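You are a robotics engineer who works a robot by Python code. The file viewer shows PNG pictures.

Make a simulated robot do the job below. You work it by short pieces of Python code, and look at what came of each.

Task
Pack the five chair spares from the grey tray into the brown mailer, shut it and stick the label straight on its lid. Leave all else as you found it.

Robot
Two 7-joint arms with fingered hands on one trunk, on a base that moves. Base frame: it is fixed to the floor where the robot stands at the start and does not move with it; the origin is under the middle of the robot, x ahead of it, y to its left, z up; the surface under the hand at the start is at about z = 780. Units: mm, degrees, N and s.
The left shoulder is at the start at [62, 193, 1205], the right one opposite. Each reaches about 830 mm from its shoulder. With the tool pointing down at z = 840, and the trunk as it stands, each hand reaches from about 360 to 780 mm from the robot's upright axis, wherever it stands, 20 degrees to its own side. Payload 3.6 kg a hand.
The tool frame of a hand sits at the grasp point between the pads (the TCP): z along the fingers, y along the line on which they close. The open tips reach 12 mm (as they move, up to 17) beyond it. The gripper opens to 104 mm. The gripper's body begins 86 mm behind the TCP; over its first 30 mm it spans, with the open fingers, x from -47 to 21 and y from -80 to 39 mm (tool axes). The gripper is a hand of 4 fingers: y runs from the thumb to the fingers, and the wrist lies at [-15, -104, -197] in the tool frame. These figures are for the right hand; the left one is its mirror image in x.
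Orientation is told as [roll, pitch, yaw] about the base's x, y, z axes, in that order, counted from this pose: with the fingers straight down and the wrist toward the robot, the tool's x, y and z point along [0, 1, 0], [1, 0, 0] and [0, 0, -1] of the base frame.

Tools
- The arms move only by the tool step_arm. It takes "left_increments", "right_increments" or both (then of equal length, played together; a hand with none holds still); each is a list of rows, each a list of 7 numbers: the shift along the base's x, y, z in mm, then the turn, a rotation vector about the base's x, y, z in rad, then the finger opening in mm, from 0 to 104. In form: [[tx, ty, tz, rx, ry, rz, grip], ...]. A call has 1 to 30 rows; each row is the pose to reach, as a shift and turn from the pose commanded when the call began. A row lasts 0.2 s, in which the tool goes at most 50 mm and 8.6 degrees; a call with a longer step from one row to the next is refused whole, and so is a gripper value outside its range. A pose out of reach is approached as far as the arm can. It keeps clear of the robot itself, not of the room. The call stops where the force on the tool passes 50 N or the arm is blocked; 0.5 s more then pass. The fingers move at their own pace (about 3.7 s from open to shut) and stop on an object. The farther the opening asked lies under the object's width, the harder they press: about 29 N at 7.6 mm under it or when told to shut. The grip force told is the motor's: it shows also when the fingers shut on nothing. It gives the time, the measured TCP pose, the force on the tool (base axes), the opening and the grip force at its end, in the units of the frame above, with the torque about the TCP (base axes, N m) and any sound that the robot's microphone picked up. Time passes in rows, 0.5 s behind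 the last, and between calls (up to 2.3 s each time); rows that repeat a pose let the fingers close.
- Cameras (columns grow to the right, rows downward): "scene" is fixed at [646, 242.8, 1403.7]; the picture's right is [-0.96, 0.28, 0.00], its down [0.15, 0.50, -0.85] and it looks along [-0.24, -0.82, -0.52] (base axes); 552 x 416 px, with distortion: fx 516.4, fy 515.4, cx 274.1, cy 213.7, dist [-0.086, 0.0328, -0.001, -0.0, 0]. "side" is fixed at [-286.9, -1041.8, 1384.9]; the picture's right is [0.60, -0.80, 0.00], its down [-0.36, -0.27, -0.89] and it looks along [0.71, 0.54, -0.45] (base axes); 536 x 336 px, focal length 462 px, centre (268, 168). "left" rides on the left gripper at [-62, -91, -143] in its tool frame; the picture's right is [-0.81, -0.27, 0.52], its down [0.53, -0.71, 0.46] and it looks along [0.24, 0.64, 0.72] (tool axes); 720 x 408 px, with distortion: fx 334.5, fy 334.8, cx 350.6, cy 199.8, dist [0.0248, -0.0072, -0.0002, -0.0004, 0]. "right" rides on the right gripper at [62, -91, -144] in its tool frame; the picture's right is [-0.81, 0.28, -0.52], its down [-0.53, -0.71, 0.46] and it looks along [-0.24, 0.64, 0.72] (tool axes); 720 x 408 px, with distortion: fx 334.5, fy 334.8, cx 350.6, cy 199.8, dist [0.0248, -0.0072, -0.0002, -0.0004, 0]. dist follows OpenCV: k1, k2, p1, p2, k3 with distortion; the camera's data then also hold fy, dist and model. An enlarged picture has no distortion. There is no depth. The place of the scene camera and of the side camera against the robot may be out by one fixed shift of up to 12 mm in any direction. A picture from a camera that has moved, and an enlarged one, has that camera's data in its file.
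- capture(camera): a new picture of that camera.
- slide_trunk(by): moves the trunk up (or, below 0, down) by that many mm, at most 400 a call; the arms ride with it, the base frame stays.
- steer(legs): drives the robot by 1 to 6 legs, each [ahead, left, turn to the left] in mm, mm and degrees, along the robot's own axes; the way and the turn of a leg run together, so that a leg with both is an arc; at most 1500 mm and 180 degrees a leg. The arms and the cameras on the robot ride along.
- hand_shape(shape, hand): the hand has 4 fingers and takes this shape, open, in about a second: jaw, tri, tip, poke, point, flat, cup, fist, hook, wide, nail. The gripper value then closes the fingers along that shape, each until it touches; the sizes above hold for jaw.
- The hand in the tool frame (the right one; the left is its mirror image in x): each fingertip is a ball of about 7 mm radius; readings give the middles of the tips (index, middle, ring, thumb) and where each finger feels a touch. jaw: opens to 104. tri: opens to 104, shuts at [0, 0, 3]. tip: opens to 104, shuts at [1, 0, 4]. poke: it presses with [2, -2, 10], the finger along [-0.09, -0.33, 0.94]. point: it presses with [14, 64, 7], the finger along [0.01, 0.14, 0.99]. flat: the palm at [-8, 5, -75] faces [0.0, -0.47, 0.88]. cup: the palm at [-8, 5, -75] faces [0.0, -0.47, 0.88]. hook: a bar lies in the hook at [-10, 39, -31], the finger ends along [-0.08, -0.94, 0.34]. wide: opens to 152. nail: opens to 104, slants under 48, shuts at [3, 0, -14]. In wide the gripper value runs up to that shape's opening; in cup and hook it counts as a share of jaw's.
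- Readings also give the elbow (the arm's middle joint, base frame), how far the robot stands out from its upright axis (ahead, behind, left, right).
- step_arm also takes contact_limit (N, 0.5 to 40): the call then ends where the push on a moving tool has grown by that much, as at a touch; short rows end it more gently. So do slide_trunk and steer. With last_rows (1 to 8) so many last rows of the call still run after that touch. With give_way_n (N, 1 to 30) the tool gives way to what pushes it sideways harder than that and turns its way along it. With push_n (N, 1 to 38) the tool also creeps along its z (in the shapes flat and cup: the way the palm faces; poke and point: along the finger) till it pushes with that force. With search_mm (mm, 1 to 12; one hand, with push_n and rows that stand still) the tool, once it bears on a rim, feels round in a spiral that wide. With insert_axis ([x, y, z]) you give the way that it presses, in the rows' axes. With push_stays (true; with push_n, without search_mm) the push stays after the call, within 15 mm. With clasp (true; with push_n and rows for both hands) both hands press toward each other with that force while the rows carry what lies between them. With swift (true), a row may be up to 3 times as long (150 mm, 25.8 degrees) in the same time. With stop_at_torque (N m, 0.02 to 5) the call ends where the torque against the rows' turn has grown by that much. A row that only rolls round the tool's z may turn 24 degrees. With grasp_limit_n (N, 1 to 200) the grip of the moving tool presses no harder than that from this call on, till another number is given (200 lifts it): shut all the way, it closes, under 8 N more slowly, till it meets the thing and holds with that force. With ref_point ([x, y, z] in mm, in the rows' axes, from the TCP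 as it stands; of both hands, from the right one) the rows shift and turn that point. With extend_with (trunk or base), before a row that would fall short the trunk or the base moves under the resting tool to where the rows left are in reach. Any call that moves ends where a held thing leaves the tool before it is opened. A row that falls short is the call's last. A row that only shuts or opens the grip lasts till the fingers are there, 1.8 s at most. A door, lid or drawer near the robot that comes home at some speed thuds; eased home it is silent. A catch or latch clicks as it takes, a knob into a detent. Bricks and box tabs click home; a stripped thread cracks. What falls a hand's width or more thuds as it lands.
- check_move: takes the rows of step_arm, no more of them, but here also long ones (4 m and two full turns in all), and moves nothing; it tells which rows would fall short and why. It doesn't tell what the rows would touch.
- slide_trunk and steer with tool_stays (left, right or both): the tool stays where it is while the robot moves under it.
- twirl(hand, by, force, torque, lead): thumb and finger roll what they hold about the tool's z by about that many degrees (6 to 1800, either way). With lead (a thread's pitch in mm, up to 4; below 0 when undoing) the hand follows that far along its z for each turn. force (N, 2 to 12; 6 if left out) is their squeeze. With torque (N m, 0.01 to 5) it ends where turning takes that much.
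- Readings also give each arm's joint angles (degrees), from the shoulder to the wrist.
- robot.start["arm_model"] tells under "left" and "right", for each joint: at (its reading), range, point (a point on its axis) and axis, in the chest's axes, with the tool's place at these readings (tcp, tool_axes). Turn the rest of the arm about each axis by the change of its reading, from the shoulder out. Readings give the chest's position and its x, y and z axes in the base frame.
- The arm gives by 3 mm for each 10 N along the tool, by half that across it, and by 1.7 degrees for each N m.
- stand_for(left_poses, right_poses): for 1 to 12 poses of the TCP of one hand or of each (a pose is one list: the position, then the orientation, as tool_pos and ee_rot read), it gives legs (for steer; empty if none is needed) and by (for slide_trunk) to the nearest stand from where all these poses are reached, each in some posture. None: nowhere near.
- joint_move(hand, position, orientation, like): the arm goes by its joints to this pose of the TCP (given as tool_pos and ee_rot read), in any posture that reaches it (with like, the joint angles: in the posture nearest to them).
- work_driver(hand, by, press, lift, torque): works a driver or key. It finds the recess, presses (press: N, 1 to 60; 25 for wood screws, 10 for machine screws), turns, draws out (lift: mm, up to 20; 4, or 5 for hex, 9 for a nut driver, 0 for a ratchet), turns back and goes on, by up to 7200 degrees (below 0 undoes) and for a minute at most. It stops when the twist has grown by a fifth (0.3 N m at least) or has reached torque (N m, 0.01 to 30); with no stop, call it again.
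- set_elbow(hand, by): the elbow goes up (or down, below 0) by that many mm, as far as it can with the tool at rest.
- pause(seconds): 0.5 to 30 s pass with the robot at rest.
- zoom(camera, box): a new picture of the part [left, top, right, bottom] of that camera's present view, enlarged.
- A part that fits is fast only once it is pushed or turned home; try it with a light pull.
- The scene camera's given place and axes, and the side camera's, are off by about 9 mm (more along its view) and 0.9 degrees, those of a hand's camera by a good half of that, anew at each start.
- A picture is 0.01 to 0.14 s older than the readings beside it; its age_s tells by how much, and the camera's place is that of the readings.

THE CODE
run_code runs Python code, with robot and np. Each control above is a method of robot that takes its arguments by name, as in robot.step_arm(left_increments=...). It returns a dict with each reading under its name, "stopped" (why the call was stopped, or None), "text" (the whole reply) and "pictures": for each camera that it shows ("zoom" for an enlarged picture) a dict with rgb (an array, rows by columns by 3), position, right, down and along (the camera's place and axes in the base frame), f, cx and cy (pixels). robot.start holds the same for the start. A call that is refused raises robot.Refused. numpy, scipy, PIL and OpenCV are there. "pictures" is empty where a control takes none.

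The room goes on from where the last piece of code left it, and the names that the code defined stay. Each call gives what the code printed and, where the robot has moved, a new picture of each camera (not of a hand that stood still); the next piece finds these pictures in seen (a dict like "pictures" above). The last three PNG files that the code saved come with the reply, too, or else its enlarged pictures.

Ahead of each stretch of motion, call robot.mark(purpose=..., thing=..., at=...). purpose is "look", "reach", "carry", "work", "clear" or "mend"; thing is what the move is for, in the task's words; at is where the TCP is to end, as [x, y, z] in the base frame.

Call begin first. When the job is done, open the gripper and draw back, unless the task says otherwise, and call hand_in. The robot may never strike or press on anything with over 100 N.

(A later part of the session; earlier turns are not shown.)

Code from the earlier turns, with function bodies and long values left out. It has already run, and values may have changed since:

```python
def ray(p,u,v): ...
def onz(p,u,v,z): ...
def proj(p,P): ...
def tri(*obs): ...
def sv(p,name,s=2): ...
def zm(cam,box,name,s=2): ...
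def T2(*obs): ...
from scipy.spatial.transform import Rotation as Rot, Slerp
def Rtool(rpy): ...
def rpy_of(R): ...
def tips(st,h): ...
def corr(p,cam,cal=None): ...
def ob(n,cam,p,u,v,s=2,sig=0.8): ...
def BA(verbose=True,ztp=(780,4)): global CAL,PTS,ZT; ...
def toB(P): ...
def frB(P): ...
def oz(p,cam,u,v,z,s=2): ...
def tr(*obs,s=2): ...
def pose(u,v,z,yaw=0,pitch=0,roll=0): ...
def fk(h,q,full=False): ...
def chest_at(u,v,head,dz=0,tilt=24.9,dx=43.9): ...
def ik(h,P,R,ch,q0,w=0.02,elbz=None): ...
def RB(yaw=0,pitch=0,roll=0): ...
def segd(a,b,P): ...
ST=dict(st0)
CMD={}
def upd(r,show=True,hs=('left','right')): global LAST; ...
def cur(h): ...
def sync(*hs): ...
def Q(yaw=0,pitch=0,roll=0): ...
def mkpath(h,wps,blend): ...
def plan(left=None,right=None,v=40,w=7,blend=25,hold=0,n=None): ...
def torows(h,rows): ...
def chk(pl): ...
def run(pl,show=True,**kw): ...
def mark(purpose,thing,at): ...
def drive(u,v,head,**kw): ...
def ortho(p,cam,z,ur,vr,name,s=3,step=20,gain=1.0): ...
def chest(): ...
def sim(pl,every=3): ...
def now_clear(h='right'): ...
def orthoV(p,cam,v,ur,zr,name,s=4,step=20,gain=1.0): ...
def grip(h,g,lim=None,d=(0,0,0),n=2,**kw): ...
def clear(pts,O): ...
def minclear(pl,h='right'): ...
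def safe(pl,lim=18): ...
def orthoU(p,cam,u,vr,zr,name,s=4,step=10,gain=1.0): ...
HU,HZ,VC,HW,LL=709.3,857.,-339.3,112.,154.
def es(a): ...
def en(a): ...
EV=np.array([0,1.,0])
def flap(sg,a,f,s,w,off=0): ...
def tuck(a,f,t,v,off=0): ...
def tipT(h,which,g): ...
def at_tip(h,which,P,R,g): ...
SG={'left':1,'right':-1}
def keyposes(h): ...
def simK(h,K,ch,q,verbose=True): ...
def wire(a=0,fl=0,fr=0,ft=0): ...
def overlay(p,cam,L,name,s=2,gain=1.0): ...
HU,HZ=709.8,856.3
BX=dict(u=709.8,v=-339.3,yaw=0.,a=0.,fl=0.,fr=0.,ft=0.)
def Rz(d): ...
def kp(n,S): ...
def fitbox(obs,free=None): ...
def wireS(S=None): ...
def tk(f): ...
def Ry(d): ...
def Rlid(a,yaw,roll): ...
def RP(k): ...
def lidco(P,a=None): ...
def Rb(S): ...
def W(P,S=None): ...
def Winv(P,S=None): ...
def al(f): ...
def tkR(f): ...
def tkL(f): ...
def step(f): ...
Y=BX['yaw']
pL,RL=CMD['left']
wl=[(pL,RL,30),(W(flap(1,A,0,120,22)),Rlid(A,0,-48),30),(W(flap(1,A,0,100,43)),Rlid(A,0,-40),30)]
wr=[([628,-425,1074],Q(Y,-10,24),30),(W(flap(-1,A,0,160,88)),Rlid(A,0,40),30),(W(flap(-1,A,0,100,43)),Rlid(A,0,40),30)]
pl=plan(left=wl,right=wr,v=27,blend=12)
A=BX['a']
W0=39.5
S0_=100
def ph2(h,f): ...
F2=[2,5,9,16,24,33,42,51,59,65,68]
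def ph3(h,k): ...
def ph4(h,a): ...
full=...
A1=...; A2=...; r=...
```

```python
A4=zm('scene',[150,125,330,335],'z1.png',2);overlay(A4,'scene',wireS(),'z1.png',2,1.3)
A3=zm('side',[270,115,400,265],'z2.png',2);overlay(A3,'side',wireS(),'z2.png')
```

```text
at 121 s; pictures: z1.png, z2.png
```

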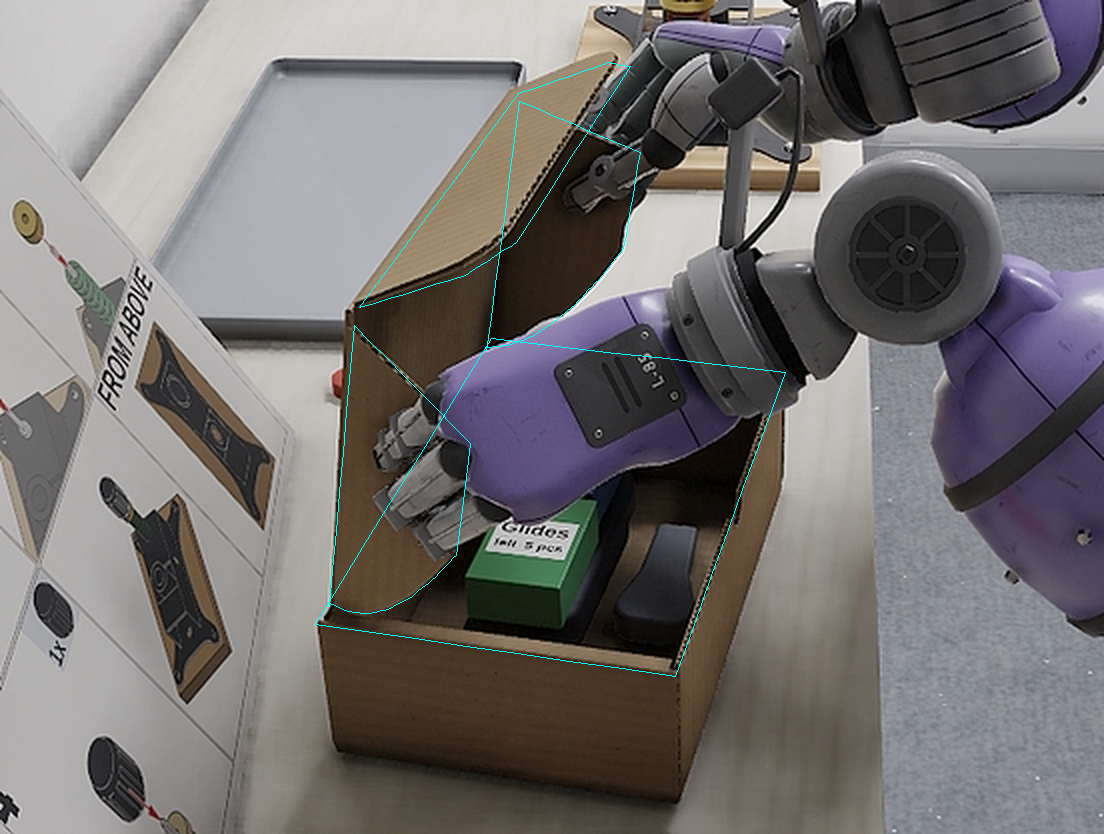

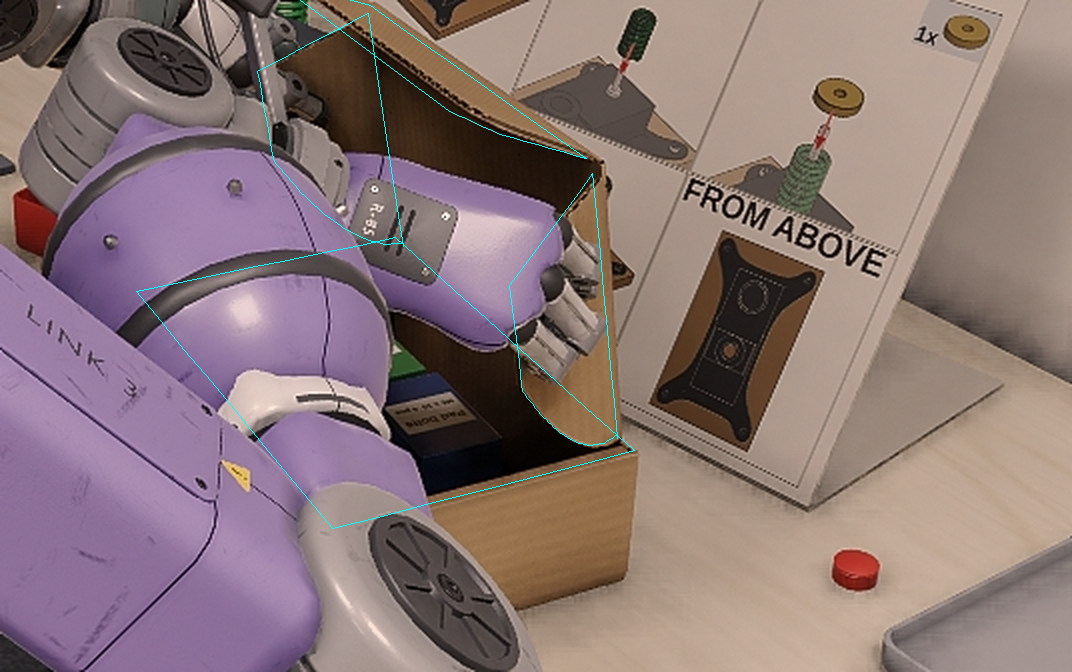

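```python
fitbox([(A4,'scene',2,dict(BLT=(318,624),BLB=(335,749),FLT=(677,678),FLB=(678,802),lidL=(349,309))),(A3,'side',2,dict(BRT=(638,452),BRB=(626,578),lidR=(601,162)))],free=['u','v','yaw','a'])
sync();A=BX['a']
IC={h:lidco(toB(tips(ST,h)))[0] for h in SG};print(IC)
GE=[2,7,13,19,24,28,32,36,40,40];GC=[14,14,16,20,24,28,32,36,40,40]
RE={h:Rlid(0,SG[h]*15,-SG[h]*42) for h in SG}
def ph3(h,i):
    sg=SG[h];k=(i+1)/10;kk=np.interp(i,[0,1,2,9],[0,.02,.1,1])
    R=Slerp([0,1],Rot.from_matrix([CMD[h][1],RE[h]]))(kk).as_matrix()
    P=W(flap(sg,A+2*k,68+24*min(1,1.2*k),IC[h][0],30-6*kk,np.interp(k,[.1,.2,1],[7,4.5,3.5])))
    return (P-R@tipT(h,'i',GE[i]),R,float(GC[i]))
pl={h:[ph3(h,i) for i in list(range(10))+[9,9]] for h in SG}
print([(pl[h][0][0]-CMD[h][0]) for h in SG])
if 'every row' in chk(pl)['text']:
    r=run(pl)
    BX.update(fl=92,fr=92,a=A+2)
    print(lidco(toB(tips(ST,'left'))),lidco(toB(tips(ST,'right'))))
    A1=robot.capture(camera='left')['pictures']['left'];overlay(A1,'left',wireS(),'z1.png',2,1.5)
    A2=robot.capture(camera='right')['pictures']['right'];overlay(A2,'right',wireS(),'z2.png',2,1.5)
    A4=zm('scene',[150,125,330,335],'z3.png',2);overlay(A4,'scene',wireS(),'z3.png',2,1.3)
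```

```text
{'u': 707.6, 'v': -369.6, 'yaw': -9.6, 'a': 8.7, 'fl': 68, 'fr': 68, 'ft': 56.2, 'z': 0.0, 'rx': 0.0, 'ry': 0.0}
{'scene:BLT': 0.7, 'scene:BLB': 0.5, 'scene:FLT': 2.0, 'scene:FLB': 0.5, 'scene:lidL': 0.3, 'side:BRT': 0.4, 'side:BRB': 0.4, 'side:lidR': 0.6}
{'left': array([ 99.93, 126.96,  28.52]), 'right': array([ 103.57, -125.42,   28.29])}
[array([ 0.7 , -3.18, -0.48]), array([0.53, 1.05, 1.91])]
12 rows: every row is in reach
left fingertips at the last pose, as now bent (base frame): [[540.0, -462.0, 949.0], [542.0, -447.0, 938.0], [543.0, -434.0, 930.0], [529.0, -453.0, 947.0]]
right fingertips at the last pose, as now bent (base frame): [[437.0, -645.0, 956.0], [424.0, -654.0, 942.0], [414.0, -662.0, 934.0], [424.0, -640.0, 951.0]]
left [ 657.9 -246.1  948.7] [-42.    0.1   5.2] F [ 1.2  4.5 -0.8] w 39.2 g 0.2 elb [304.   5. 971.] q [ 47.  34. -19. 112.  48. -64.  51.]
right [ 619.9 -468.9  951.5] [ 42.1   0.5 -23.8] F [-1.  -3.2  0.2] w 40.0 g 0.0 elb [ 316. -805. 1088.] q [ 69.  60. -63. 129.  23. -58. 114.]
  > left_mean force: [2.78, 3.97, -0.44]
  > left_touch: [[-9.6, 25.7, 12.3], -, -, -]
  > right_mean force: [-2.09, -3.67, -0.64]
  > right_touch: [[10.6, 29.9, 13.0], -, -, -]
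  > left joints allow a turn about the tool's z of: [190.0, -140.0]
  > right joints allow a turn about the tool's z of: [100.0, -360.0]
[[100.07 112.76  25.84]
 [ 89.31 125.62  28.32]
 [ 82.59 139.9   34.31]
 [106.46 104.59  76.45]] [[ 100.51 -111.48   21.71]
 [  91.64 -124.06   28.92]
 [  83.96 -139.19   32.98]
 [ 110.09 -103.56   77.6 ]]
at 124 s; pictures: scene, right, left, side, z1.png, z2.png, z3.png
```

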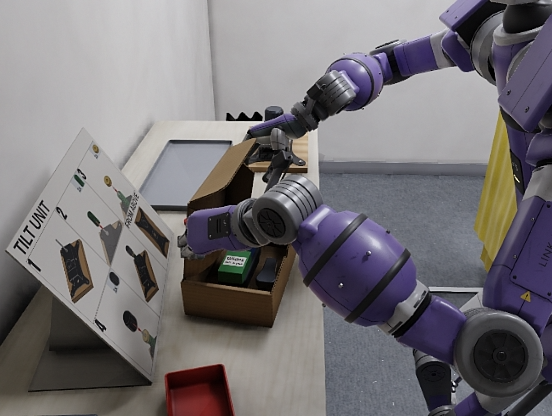

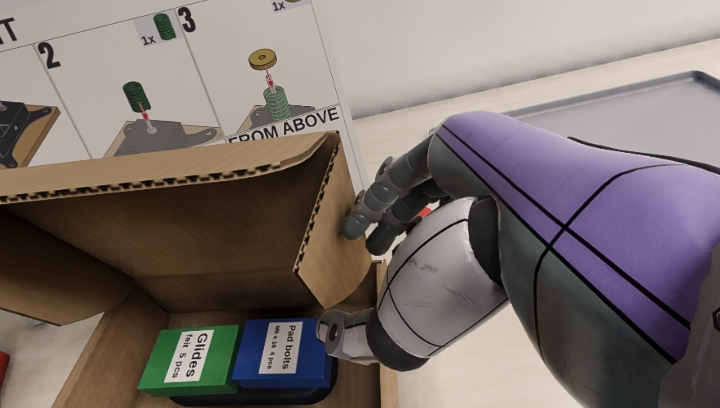

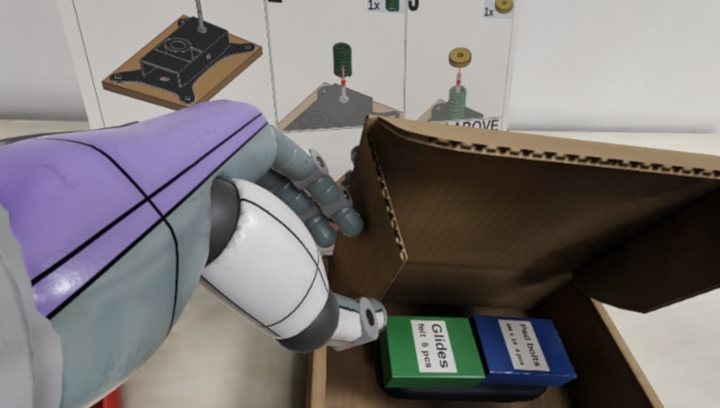

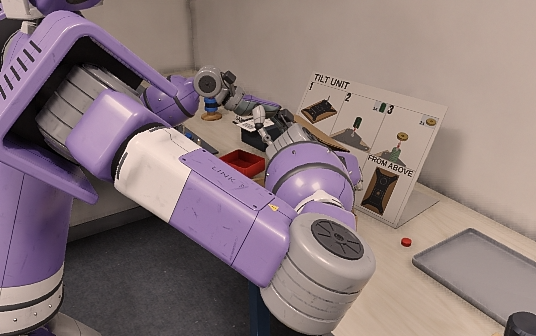

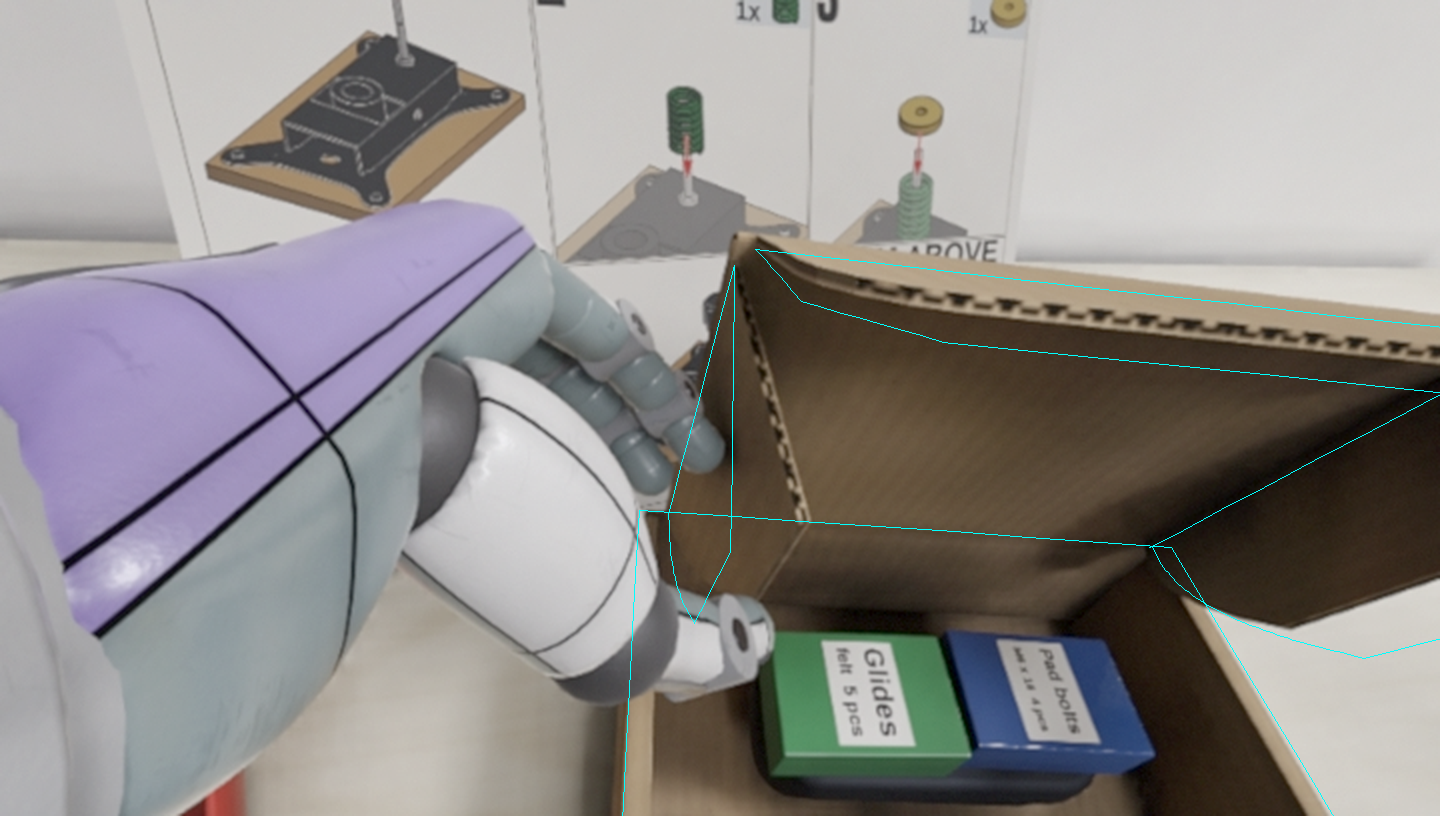

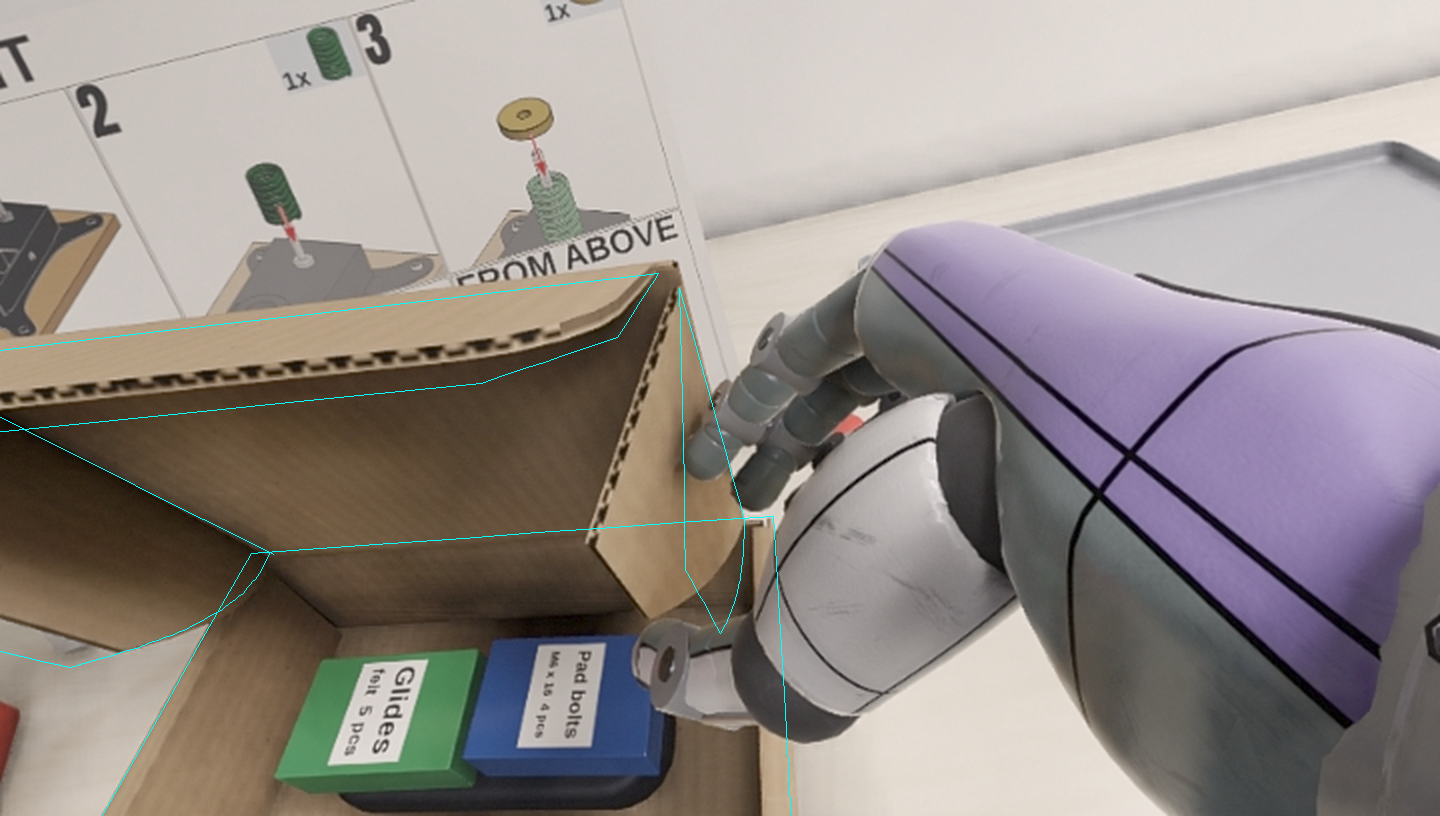

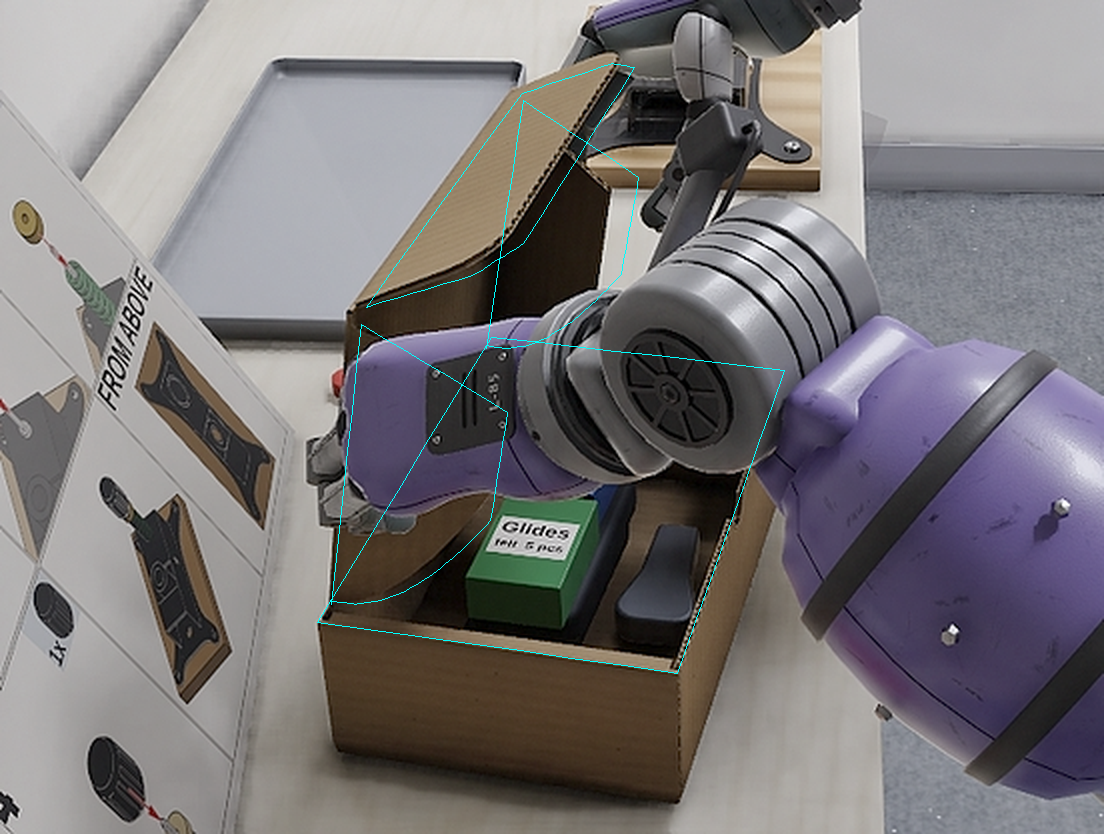

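```python
BX.update(fl=108,fr=108)
fitbox([(A4,'scene',2,dict(BLT=(318,624),BLB=(335,749),FLB=(678,802),lidL=(349,309))),(A1,'left',2,dict(tipL=(805,522),kneeR=(1290,626),lidL=(737,237))),(A2,'right',2,dict(tipR=(592,542),kneeL=(121,651),lidR=(676,265)))],free=['u','v','yaw','a','fl','fr'])
sync();A=BX['a']
IW={h:toB(tips(ST,h))[0] for h in SG};IC={h:lidco(IW[h]) for h in SG};print(IC)
def lidpt(a,c): return W(np.array([HU,VC,HZ])+c[0]*es(a)+c[1]*EV+c[2]*en(a))
def ph4(h,a):
    k=(a-A)/(57-A);dR=Rb(BX)@Ry(-10*k)@Rb(BX).T;p,R=CMD[h]
    return (lidpt(a,IC[h]+[0,SG[h]*1.0*k,0])+dR@(p-IW[h]),dR@R,40.)
As=[A+2,A+6,20,26,32,38,44,49,53,56,57,57,57]
pl={h:[ph4(h,a) for a in As] for h in SG}
if 'every row' in chk(pl)['text']:
    mark('work','lid of the brown mailer',pl['right'][-1][0])
    r=run(pl)
    BX.update(a=56)
    print(lidco(toB(tips(ST,'left'))),lidco(toB(tips(ST,'right'))))
    A1=robot.capture(camera='left')['pictures']['left'];overlay(A1,'left',wireS(),'z1.png',2,1.5)
    A2=robot.capture(camera='right')['pictures']['right'];overlay(A2,'right',wireS(),'z2.png',2,1.5)
    A4=zm('scene',[150,125,330,335],'z3.png',2);overlay(A4,'scene',wireS(),'z3.png',2,1.3)
```

```text
{'u': 708.3, 'v': -369.6, 'yaw': -9.4, 'a': 9.3, 'fl': 107.7, 'fr': 113.5, 'ft': 56.2, 'z': 0.0, 'rx': 0.0, 'ry': 0.0}
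{'scene:BLT': 0.8, 'scene:BLB': 0.8, 'scene:FLB': 0.1, 'scene:lidL': 1.7, 'left:tipL': 1.3, 'left:kneeR': 1.2, 'left:lidL': 0.5, 'right:tipR': 1.5, 'right:kneeL': 1.2, 'right:lidR': 1.8}
{'left': array([ 99.47, 112.76,  28.48]), 'right': array([ 100.15, -111.49,   25.16])}
13 rows: every row is in reach
left fingertips at the last pose, as now bent (base frame): [[512.0, -439.0, 886.0], [520.0, -428.0, 875.0], [525.0, -415.0, 866.0], [464.0, -421.0, 874.0]]
right fingertips at the last pose, as now bent (base frame): [[405.0, -634.0, 892.0], [396.0, -645.0, 880.0], [388.0, -657.0, 871.0], [361.0, -601.0, 880.0]]
left [ 604.9 -238.3  881.1] [-44.4  -9.5   5.3] F [-0.4 -0.  -0.2] w 39.8 g 0.2 elb [208.  17. 950.] q [ 25.  37. -16. 117.  44. -41.  43.]
right [ 563.8 -460.   885.4] [ 44.6  -9.4 -24. ] F [-0.6  0.5 -0.8] w 40.6 g 0.1 elb [ 268. -801. 1049.] q [ 50.  60. -67. 133. -16. -55. 128.]
  > left_mean force: [-0.11, -0.31, 0.11]
  > right_mean force: [-0.47, 0.11, -0.26]
  > left joints allow a turn about the tool's z of: [20.0, -140.0]
  > right joints allow a turn about the tool's z of: [100.0, -50.0]
[[ 96.49 111.87  28.52]
 [ 91.17 124.54  38.05]
 [ 89.11 138.86  46.74]
 [134.33 102.95  68.86]] [[ 102.98 -111.99   27.35]
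 [  97.34 -124.41   37.83]
 [  93.42 -139.53   45.58]
 [ 140.39 -103.8    67.04]]
at 127 s; pictures: scene, right, left, side, z1.png, z2.png, z3.png
```

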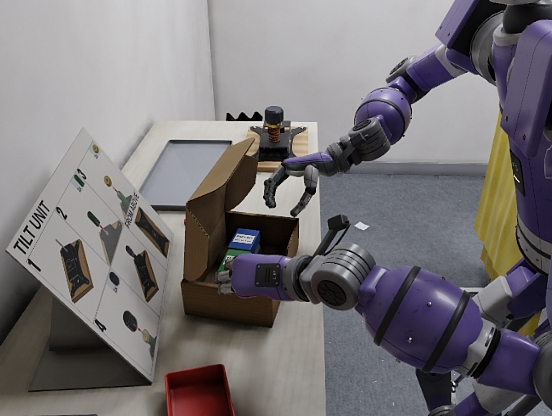

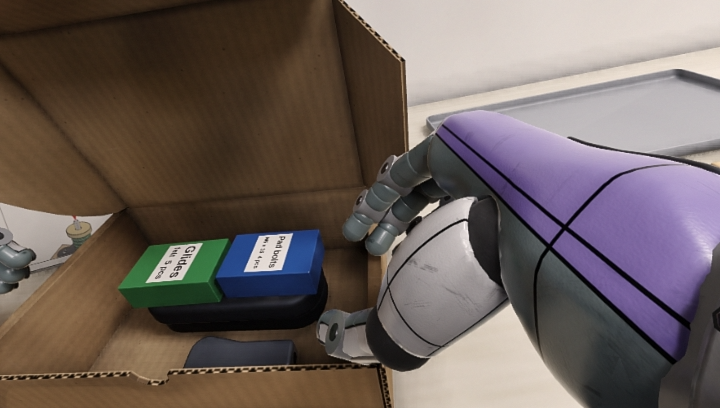

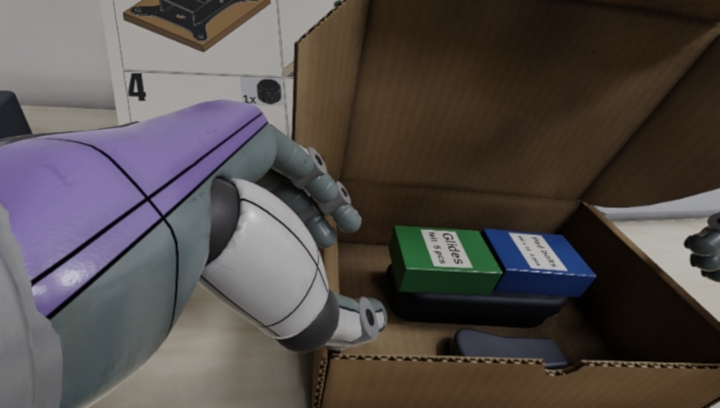

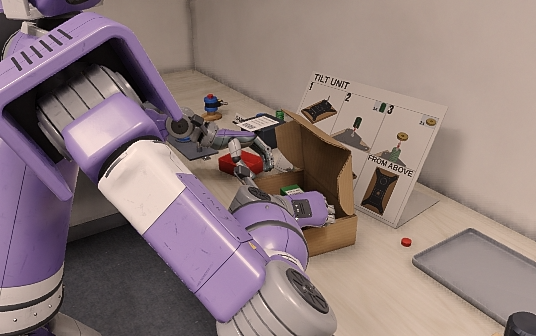

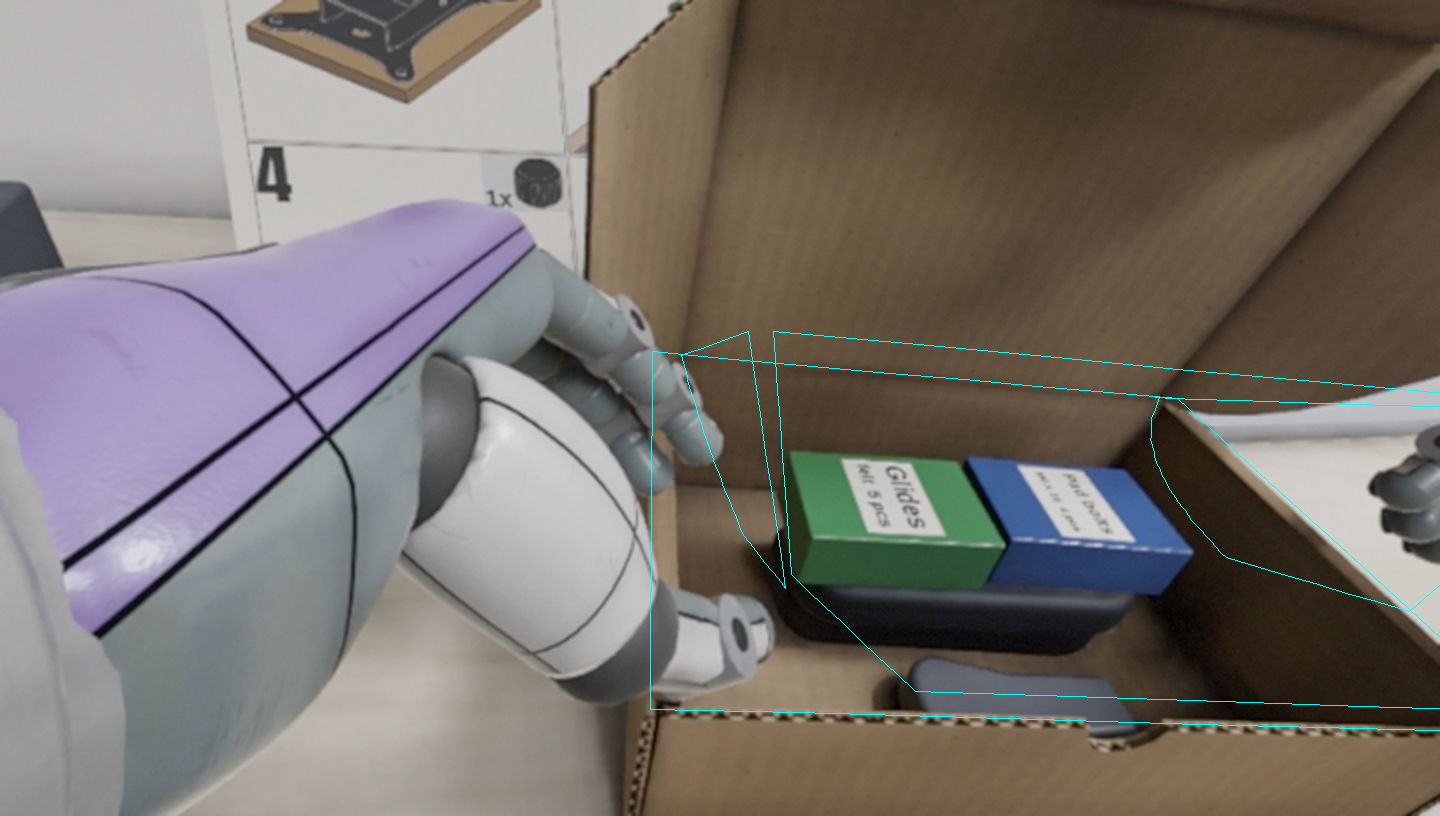

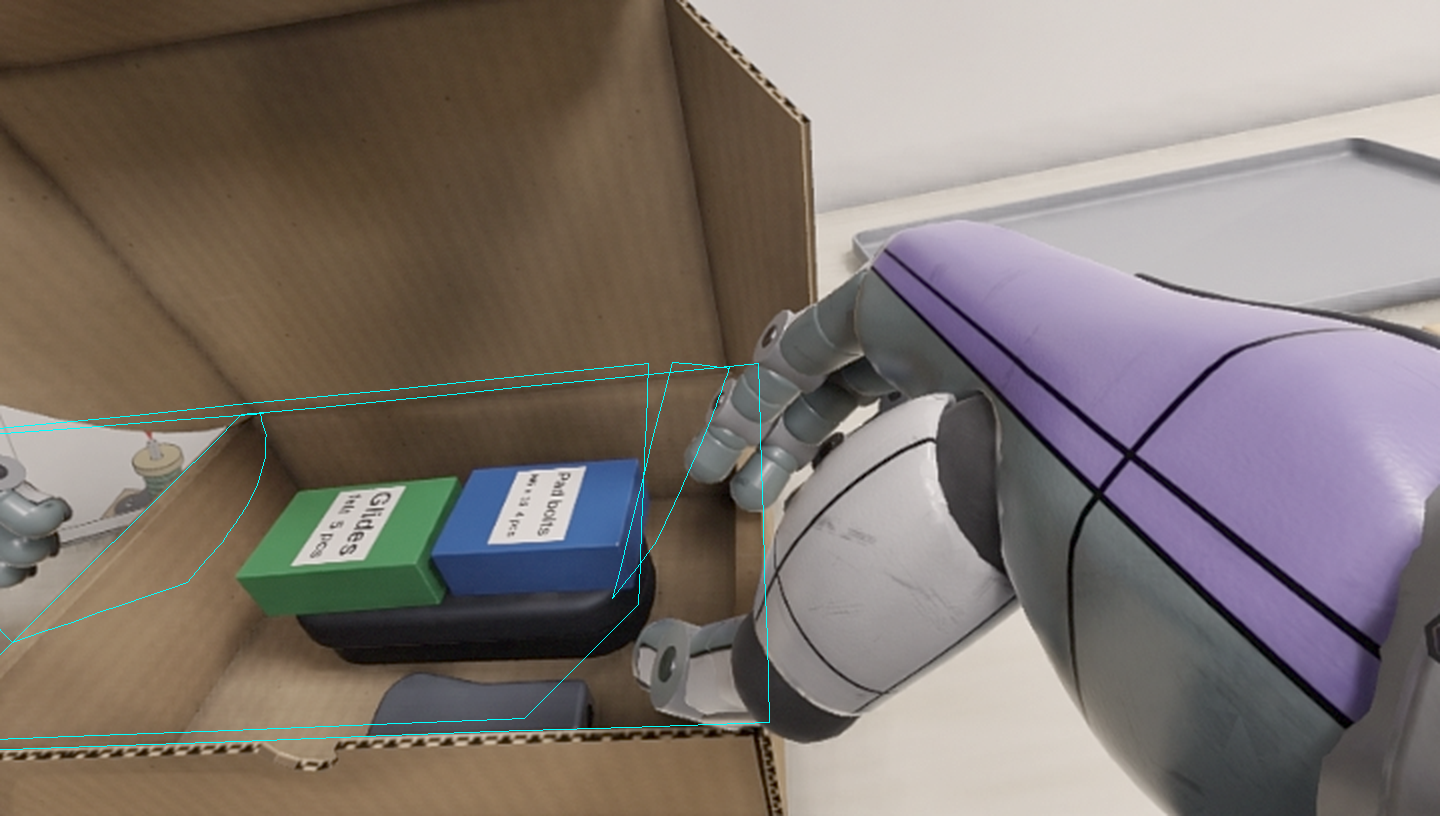

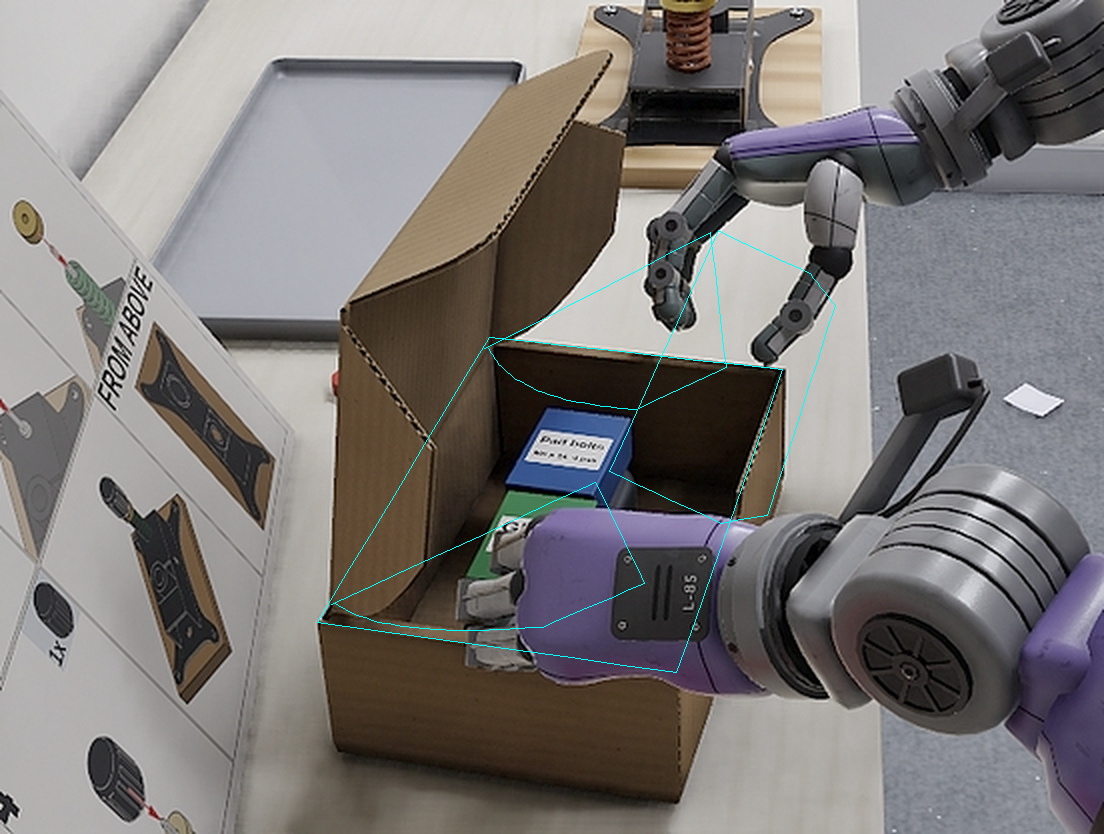

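```python
BX.update(a=9,fl=57,fr=57)
fitbox([(A4,'scene',2,dict(BLT=(318,624),BLB=(335,749),FLB=(678,802),lidL=(344,307),tipL=(435,447),tipR=(625,133),kneeR=(613,230),FRT=(786,371))),(A1,'left',2,dict(tipL=(594,86),FLT=(645,705))),(A2,'right',2,dict(tipR=(806,122),BLT=(240,416)))],free=['u','v','yaw','a','fl','fr'])
sync();A=BX['a']
def corner(h,a,lat,n,s=108,yaw=-25,roll=60):
    sg=SG[h];return at_tip(h,'t',lidpt(a,[s,sg*lat,n]),Rlid(a,sg*yaw,-sg*roll),40)
wp={h:[corner(h,24,182,108,s=108,yaw=-8,roll=50),corner(h,A,192,35),corner(h,A,116,36)] for h in SG}
pl=plan(left=wp['left'],right=wp['right'],v=19,w=6,blend=14)
As=[A+3,A+7,20,26,32,38,44,49,53,56,57]
full={h:pl[h]+[corner(h,a,116,41.5) for a in As] for h in SG}
chk(full);sim(full,4)
for h in SG: print(h,[lidco(p+R@tipT(h,'i',40)).round().tolist() for p,R,g in pl[h]])
```

```text
{'u': 707.6, 'v': -369.1, 'yaw': -9.7, 'a': 7.9, 'fl': 55.1, 'fr': 56.3, 'ft': 56.2, 'z': 0.0, 'rx': 0.0, 'ry': 0.0}
{'scene:BLT': 0.4, 'scene:BLB': 0.9, 'scene:FLB': 0.8, 'scene:lidL': 0.5, 'scene:tipL': 0.5, 'scene:tipR': 0.5, 'scene:kneeR': 0.5, 'scene:FRT': 0.8, 'left:tipL': 0.9, 'left:FLT': 1.3, 'right:tipR': 0.8, 'right:BLT': 0.6}
27 rows: every row is in reach
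left fingertips at the last pose, as now bent (base frame): [[509.0, -461.0, 922.0], [525.0, -462.0, 917.0], [541.0, -459.0, 915.0], [502.0, -427.0, 879.0]]
right fingertips at the last pose, as now bent (base frame): [[422.0, -617.0, 924.0], [431.0, -631.0, 919.0], [438.0, -647.0, 917.0], [390.0, -630.0, 881.0]]
left 0 [ 607. -231.  886.] [ 26.  40. -17. 115.  51. -37.  38.] 0.0 elb [211.  33. 964.] knob 748 lid 202
left 4 [ 621. -178.  920.] [ 33.  42.  -8.  97. 103. -49. -19.] 0.0 elb [238.  42. 977.] knob 798 lid 206
left 8 [ 679. -180.  948.] [ 62.  35. -19.  66. 107. -74. -21.] 0.0 elb [ 358.   10. 1017.] knob 798 lid 158
left 12 [ 709. -217.  963.] [ 79.  26. -26.  44. 104. -84. -23.] 0.0 elb [ 425.  -39. 1058.] knob 781 lid 119
left 16 [ 690. -258.  961.] [ 71.  26. -25.  60. 103. -77. -17.] 0.0 elb [ 401.  -36. 1027.] knob 774 lid 82
left 20 [ 656. -252.  941.] [ 55.  29. -16.  76. 107. -70. -36.] 0.0 elb [341. -20. 980.] knob 785 lid 102
left 24 [ 630. -248.  910.] [ 43.  25.  -8.  79. 112. -70. -63.] 0.0 elb [296. -34. 946.] knob 788 lid 134
left 26 [ 627. -247.  903.] [ 42.  24.  -7.  78. 113. -71. -69.] 0.0 elb [291. -39. 942.] knob 788 lid 138
right 0 [ 564. -467.  890.] [ 49.  62. -67. 132. -18. -50. 129.] 0.0 elb [ 261. -812. 1059.] knob 265 lid 275
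right 4 [ 562. -520.  920.] [ 35.  76. -49. 124. -53. -14. 157.] 0.0 elb [ 217. -846. 1116.] knob 228 lid 288
right 8 [ 618. -538.  948.] [ 47.  66. -38. 103. -54.  26. 168.] 0.0 elb [ 255. -826. 1084.] knob 143 lid 236
right 12 [ 659. -513.  963.] [ 66.  57. -50.  88. -52.  41. 172.] 0.0 elb [ 319. -797. 1078.] knob 126 lid 187
right 16 [ 655. -468.  961.] [ 75.  58. -66.  94. -47.  28. 169.] 0.0 elb [ 334. -797. 1096.] knob 152 lid 155
right 20 [ 620. -462.  941.] [ 53.  59. -49. 104. -45.  18. 141.] 0.0 elb [ 282. -804. 1057.] knob 168 lid 185
right 24 [ 595. -458.  910.] [ 28.  46. -25. 105. -45.  24. 107.] 0.0 elb [ 220. -765.  985.] knob 203 lid 216
right 26 [ 591. -457.  903.] [ 25.  43. -21. 104. -45.  27. 101.] 0.0 elb [ 209. -753.  972.] knob 209 lid 220
left [[49.0, 118.0, 90.0], [59.0, 130.0, 88.0], [69.0, 141.0, 86.0], [78.0, 153.0, 85.0], [88.0, 164.0, 83.0], [94.0, 169.0, 73.0], [98.0, 169.0, 57.0], [101.0, 168.0, 40.0], [105.0, 167.0, 23.0], [108.0, 166.0, 7.0], [111.0, 163.0, -8.0], [113.0, 151.0, -13.0], [113.0, 133.0, -13.0], [113.0, 115.0, -12.0], [113.0, 97.0, -12.0], [113.0, 89.0, -12.0]]
right [[53.0, -120.0, 92.0], [62.0, -131.0, 90.0], [71.0, -142.0, 88.0], [80.0, -153.0, 86.0], [88.0, -164.0, 83.0], [94.0, -169.0, 73.0], [98.0, -169.0, 57.0], [101.0, -168.0, 40.0], [105.0, -167.0, 23.0], [108.0, -166.0, 7.0], [111.0, -163.0, -8.0], [113.0, -151.0, -13.0], [113.0, -133.0, -13.0], [113.0, -115.0, -12.0], [113.0, -97.0, -12.0], [113.0, -89.0, -12.0]]
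at 127 s; pictures: scene, side
```

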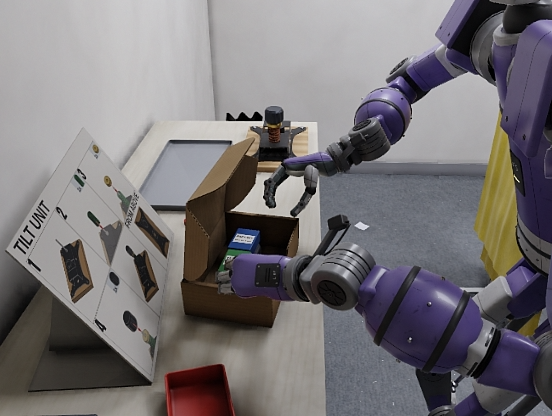

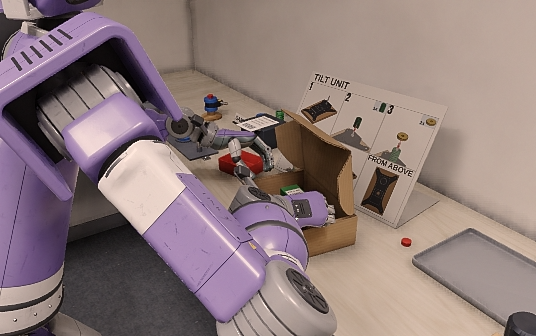

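```python
for ro,ya_ in[(42,-21),(34,-21)]:
    wp={h:[corner(h,24,180,114,s=108,yaw=-4,roll=42),corner(h,A,191,35,roll=ro,yaw=ya_),corner(h,A,116,36,roll=ro,yaw=ya_)] for h in SG}
    pl=plan(left=wp['left'],right=wp['right'],v=19,w=6,blend=14)
    full={h:pl[h]+[corner(h,a,116,41.5,roll=ro,yaw=ya_) for a in As] for h in SG}
    chk(full);sim(full,4)
```

```text
26 rows: every row is in reach
left fingertips at the last pose, as now bent (base frame): [[511.0, -460.0, 923.0], [528.0, -456.0, 920.0], [542.0, -449.0, 920.0], [502.0, -427.0, 879.0]]
right fingertips at the last pose, as now bent (base frame): [[423.0, -620.0, 924.0], [427.0, -636.0, 922.0], [430.0, -654.0, 923.0], [390.0, -630.0, 881.0]]
left 0 [ 606. -230.  886.] [ 26.  40. -16. 116.  50. -37.  38.] 0.0 elb [210.  33. 964.] knob 748 lid 203
left 4 [ 623. -173.  924.] [ 31.  47. -11. 103.  97. -40. -13.] 0.0 elb [230.  63. 996.] knob 798 lid 210
left 8 [ 690. -181.  954.] [ 63.  40. -24.  79.  96. -65. -12.] 0.0 elb [ 350.   30. 1029.] knob 798 lid 154
left 12 [ 707. -232.  964.] [ 72.  33. -31.  73.  92. -69.  -8.] 0.0 elb [ 391.   -3. 1041.] knob 787 lid 114
left 16 [ 684. -256.  959.] [ 64.  35. -29.  85.  90. -61.  -7.] 0.0 elb [ 362.    7. 1018.] knob 761 lid 105
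left 20 [ 647. -249.  934.] [ 42.  36. -17.  98.  96. -46. -34.] 0.0 elb [281.  15. 970.] knob 767 lid 139
left 24 [ 628. -246.  906.] [ 30.  27.  -6.  96. 108. -48. -69.] 0.0 elb [231. -26. 930.] knob 773 lid 172
left 25 [ 627. -246.  904.] [ 29.  26.  -6.  96. 109. -48. -71.] 0.0 elb [229. -29. 928.] knob 774 lid 174
right 0 [ 563. -469.  890.] [ 49.  62. -67. 133. -18. -51. 129.] 0.0 elb [ 261. -812. 1059.] knob 266 lid 276
right 4 [ 563. -526.  924.] [ 47.  79. -61. 129. -35. -23. 139.] 0.0 elb [ 226. -849. 1134.] knob 240 lid 291
right 8 [ 629. -540.  954.] [ 98.  74. -96. 111.  94. -11.  27.] 0.1 elb [ 288. -840. 1171.] knob 188 lid 229
right 12 [ 661. -498.  964.] [100.  64. -92. 103.  99. -20.  26.] 0.0 elb [ 338. -815. 1165.] knob 191 lid 180
right 16 [ 648. -468.  959.] [ 93.  64. -88. 111.  64. -17.  54.] 0.0 elb [ 334. -814. 1148.] knob 203 lid 175
right 20 [ 611. -462.  934.] [ 44.  61. -46. 120.   7. -14.  71.] 0.0 elb [ 257. -809. 1051.] knob 221 lid 218
right 24 [ 591. -459.  906.] [ 19.  45. -25. 117. -14.   0.  59.] 0.0 elb [ 183. -759.  975.] knob 262 lid 250
right 25 [ 591. -459.  904.] [ 18.  44. -24. 116. -15.   1.  58.] 0.0 elb [ 179. -755.  971.] knob 264 lid 251
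26 rows: every row is in reach
left fingertips at the last pose, as now bent (base frame): [[512.0, -461.0, 922.0], [527.0, -455.0, 921.0], [541.0, -446.0, 923.0], [502.0, -427.0, 879.0]]
right fingertips at the last pose, as now bent (base frame): [[423.0, -620.0, 924.0], [426.0, -637.0, 923.0], [427.0, -654.0, 925.0], [390.0, -630.0, 881.0]]
left 0 [ 606. -230.  886.] [ 26.  40. -16. 116.  50. -37.  38.] 0.0 elb [210.  33. 964.] knob 748 lid 203
left 4 [ 623. -173.  924.] [ 31.  48. -11. 104.  96. -40. -13.] 0.0 elb [230.  64. 996.] knob 798 lid 211
left 8 [ 690. -182.  954.] [ 62.  42. -26.  84.  91. -63.  -9.] 0.0 elb [ 345.   37. 1031.] knob 798 lid 154
left 12 [ 706. -232.  964.] [ 72.  35. -32.  80.  85. -67.  -4.] 0.0 elb [ 387.    5. 1043.] knob 772 lid 119
left 16 [ 683. -256.  959.] [ 64.  37. -31.  92.  81. -59.  -2.] 0.0 elb [ 359.   15. 1022.] knob 747 lid 115
left 20 [ 647. -250.  934.] [ 41.  41. -22. 105.  85. -37. -26.] 0.0 elb [272.  33. 981.] knob 753 lid 150
left 24 [ 627. -246.  906.] [ 26.  29.  -9. 103. 104. -36. -69.] 0.0 elb [213. -15. 932.] knob 760 lid 186
left 25 [ 626. -246.  904.] [ 25.  28.  -8. 102. 105. -37. -72.] 0.0 elb [210. -19. 930.] knob 761 lid 187
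right 0 [ 563. -469.  890.] [ 49.  62. -67. 133. -18. -51. 129.] 0.0 elb [ 261. -812. 1059.] knob 266 lid 276
right 4 [ 563. -526.  924.] [ 48.  79. -62. 129. -34. -24. 137.] 0.0 elb [ 227. -849. 1134.] knob 241 lid 291
right 8 [ 629. -540.  954.] [ 112.   73. -110.  114.   62.  -13.   58.] 0.0 elb [ 296. -839. 1191.] knob 204 lid 228
right 12 [ 661. -498.  964.] [ 113.   63. -105.  107.   78.  -21.   48.] 0.0 elb [ 349. -812. 1193.] knob 217 lid 181
right 16 [ 647. -468.  959.] [101.  63. -95. 115.  45. -24.  71.] 0.0 elb [ 344. -812. 1164.] knob 222 lid 180
right 20 [ 611. -462.  934.] [ 64.  65. -70. 125. -18. -28.  98.] 0.0 elb [ 287. -818. 1090.] knob 229 lid 225
right 24 [ 591. -458.  906.] [ 42.  60. -61. 121. -67. -31. 118.] 0.0 elb [ 248. -804. 1039.] knob 251 lid 260
right 25 [ 590. -458.  904.] [ 41.  59. -61. 120. -70. -31. 120.] 0.0 elb [ 246. -803. 1036.] knob 252 lid 261
at 127 s; pictures: scene, side
```

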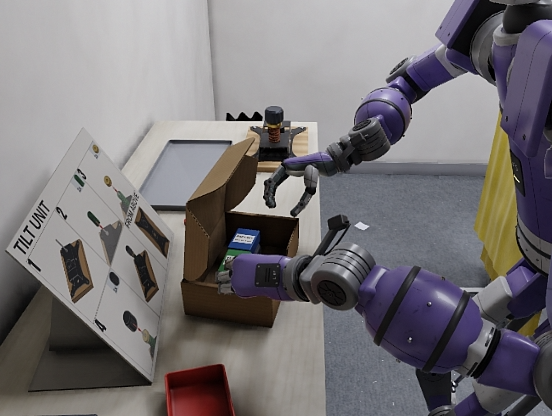

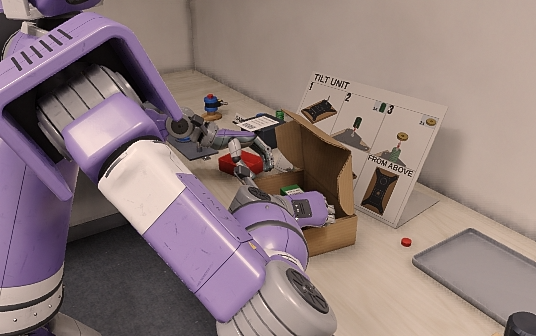

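```python
PR={'left':dict(roll=40,yaw=-18),'right':dict(roll=33,yaw=-13)}
wp={h:[corner(h,24,176,114,s=108,yaw=2,roll=38),corner(h,A,183,35,roll=PR[h]['roll']-3,yaw=PR[h]['yaw']+6),corner(h,A,116,37,**PR[h])] for h in SG}
pl=plan(left=wp['left'],right=wp['right'],v=19,w=6,blend=14)
full={h:pl[h]+[corner(h,a,116,44,**PR[h]) for a in As] for h in SG}
chk(full);sim({'right':full['right']},2)
for h in SG: print(h,[lidco(p+R@tipT(h,'i',40)).round().tolist() for p,R,g in pl[h]])
```

```text
26 rows: every row is in reach
left fingertips at the last pose, as now bent (base frame): [[512.0, -458.0, 921.0], [528.0, -453.0, 919.0], [542.0, -445.0, 919.0], [501.0, -427.0, 877.0]]
right fingertips at the last pose, as now bent (base frame): [[420.0, -627.0, 924.0], [422.0, -643.0, 922.0], [421.0, -661.0, 922.0], [388.0, -629.0, 879.0]]
right 0 [ 563. -468.  890.] [ 49.  62. -67. 133. -18. -53. 128.] 0.0 elb [ 262. -810. 1056.] knob 268 lid 277
right 2 [ 559. -499.  907.] [ 48.  70. -66. 134. -25. -45. 130.] 0.0 elb [ 243. -832. 1092.] knob 264 lid 290
right 4 [ 562. -524.  924.] [ 48.  77. -64. 134. -29. -37. 132.] 0.0 elb [ 231. -846. 1124.] knob 259 lid 296
right 6 [ 594. -532.  938.] [ 63.  77. -68. 130.  -0. -32. 112.] 0.0 elb [ 251. -845. 1136.] knob 239 lid 263
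right 8 [ 627. -538.  953.] [ 78.  74. -73. 123.  30. -32.  88.] 0.0 elb [ 278. -839. 1145.] knob 224 lid 233
right 10 [ 655. -536.  964.] [ 88.  69. -76. 116.  50. -36.  71.] 0.0 elb [ 308. -828. 1150.] knob 217 lid 211
right 12 [ 661. -501.  964.] [ 89.  64. -76. 114.  51. -36.  70.] 0.0 elb [ 330. -815. 1141.] knob 217 lid 189
right 14 [ 665. -475.  964.] [ 89.  60. -77. 112.  52. -37.  69.] 0.0 elb [ 346. -804. 1135.] knob 218 lid 173
right 16 [ 645. -471.  959.] [ 81.  63. -73. 120.  34. -36.  79.] 0.0 elb [ 326. -812. 1121.] knob 222 lid 191
right 18 [ 627. -468.  948.] [ 67.  64. -66. 125.   6. -35.  90.] 0.0 elb [ 299. -815. 1094.] knob 229 lid 213
right 20 [ 609. -465.  933.] [ 50.  62. -59. 127. -24. -34. 100.] 0.0 elb [ 267. -810. 1059.] knob 242 lid 238
right 22 [ 596. -463.  916.] [ 37.  57. -53. 124. -54. -32. 112.] 0.0 elb [ 237. -798. 1027.] knob 261 lid 261
right 24 [ 590. -462.  904.] [ 32.  55. -52. 120. -74. -33. 123.] 0.0 elb [ 223. -789. 1011.] knob 272 lid 271
right 25 [ 589. -462.  903.] [ 31.  54. -52. 119. -77. -34. 125.] 0.0 elb [ 222. -788. 1009.] knob 273 lid 272
left [[50.0, 120.0, 90.0], [61.0, 134.0, 89.0], [72.0, 148.0, 89.0], [83.0, 162.0, 88.0], [91.0, 171.0, 81.0], [95.0, 171.0, 64.0], [98.0, 170.0, 47.0], [102.0, 169.0, 29.0], [105.0, 168.0, 11.0], [108.0, 167.0, -6.0], [110.0, 158.0, -16.0], [111.0, 141.0, -16.0], [111.0, 122.0, -15.0], [111.0, 103.0, -14.0], [111.0, 94.0, -13.0]]
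right [[54.0, -121.0, 93.0], [64.0, -135.0, 91.0], [74.0, -149.0, 90.0], [83.0, -163.0, 88.0], [91.0, -171.0, 81.0], [95.0, -172.0, 64.0], [98.0, -172.0, 46.0], [101.0, -171.0, 28.0], [105.0, -171.0, 11.0], [108.0, -171.0, -7.0], [110.0, -163.0, -17.0], [110.0, -145.0, -17.0], [110.0, -126.0, -17.0], [110.0, -107.0, -16.0], [110.0, -98.0, -15.0]]
at 127 s; pictures: scene, side
```

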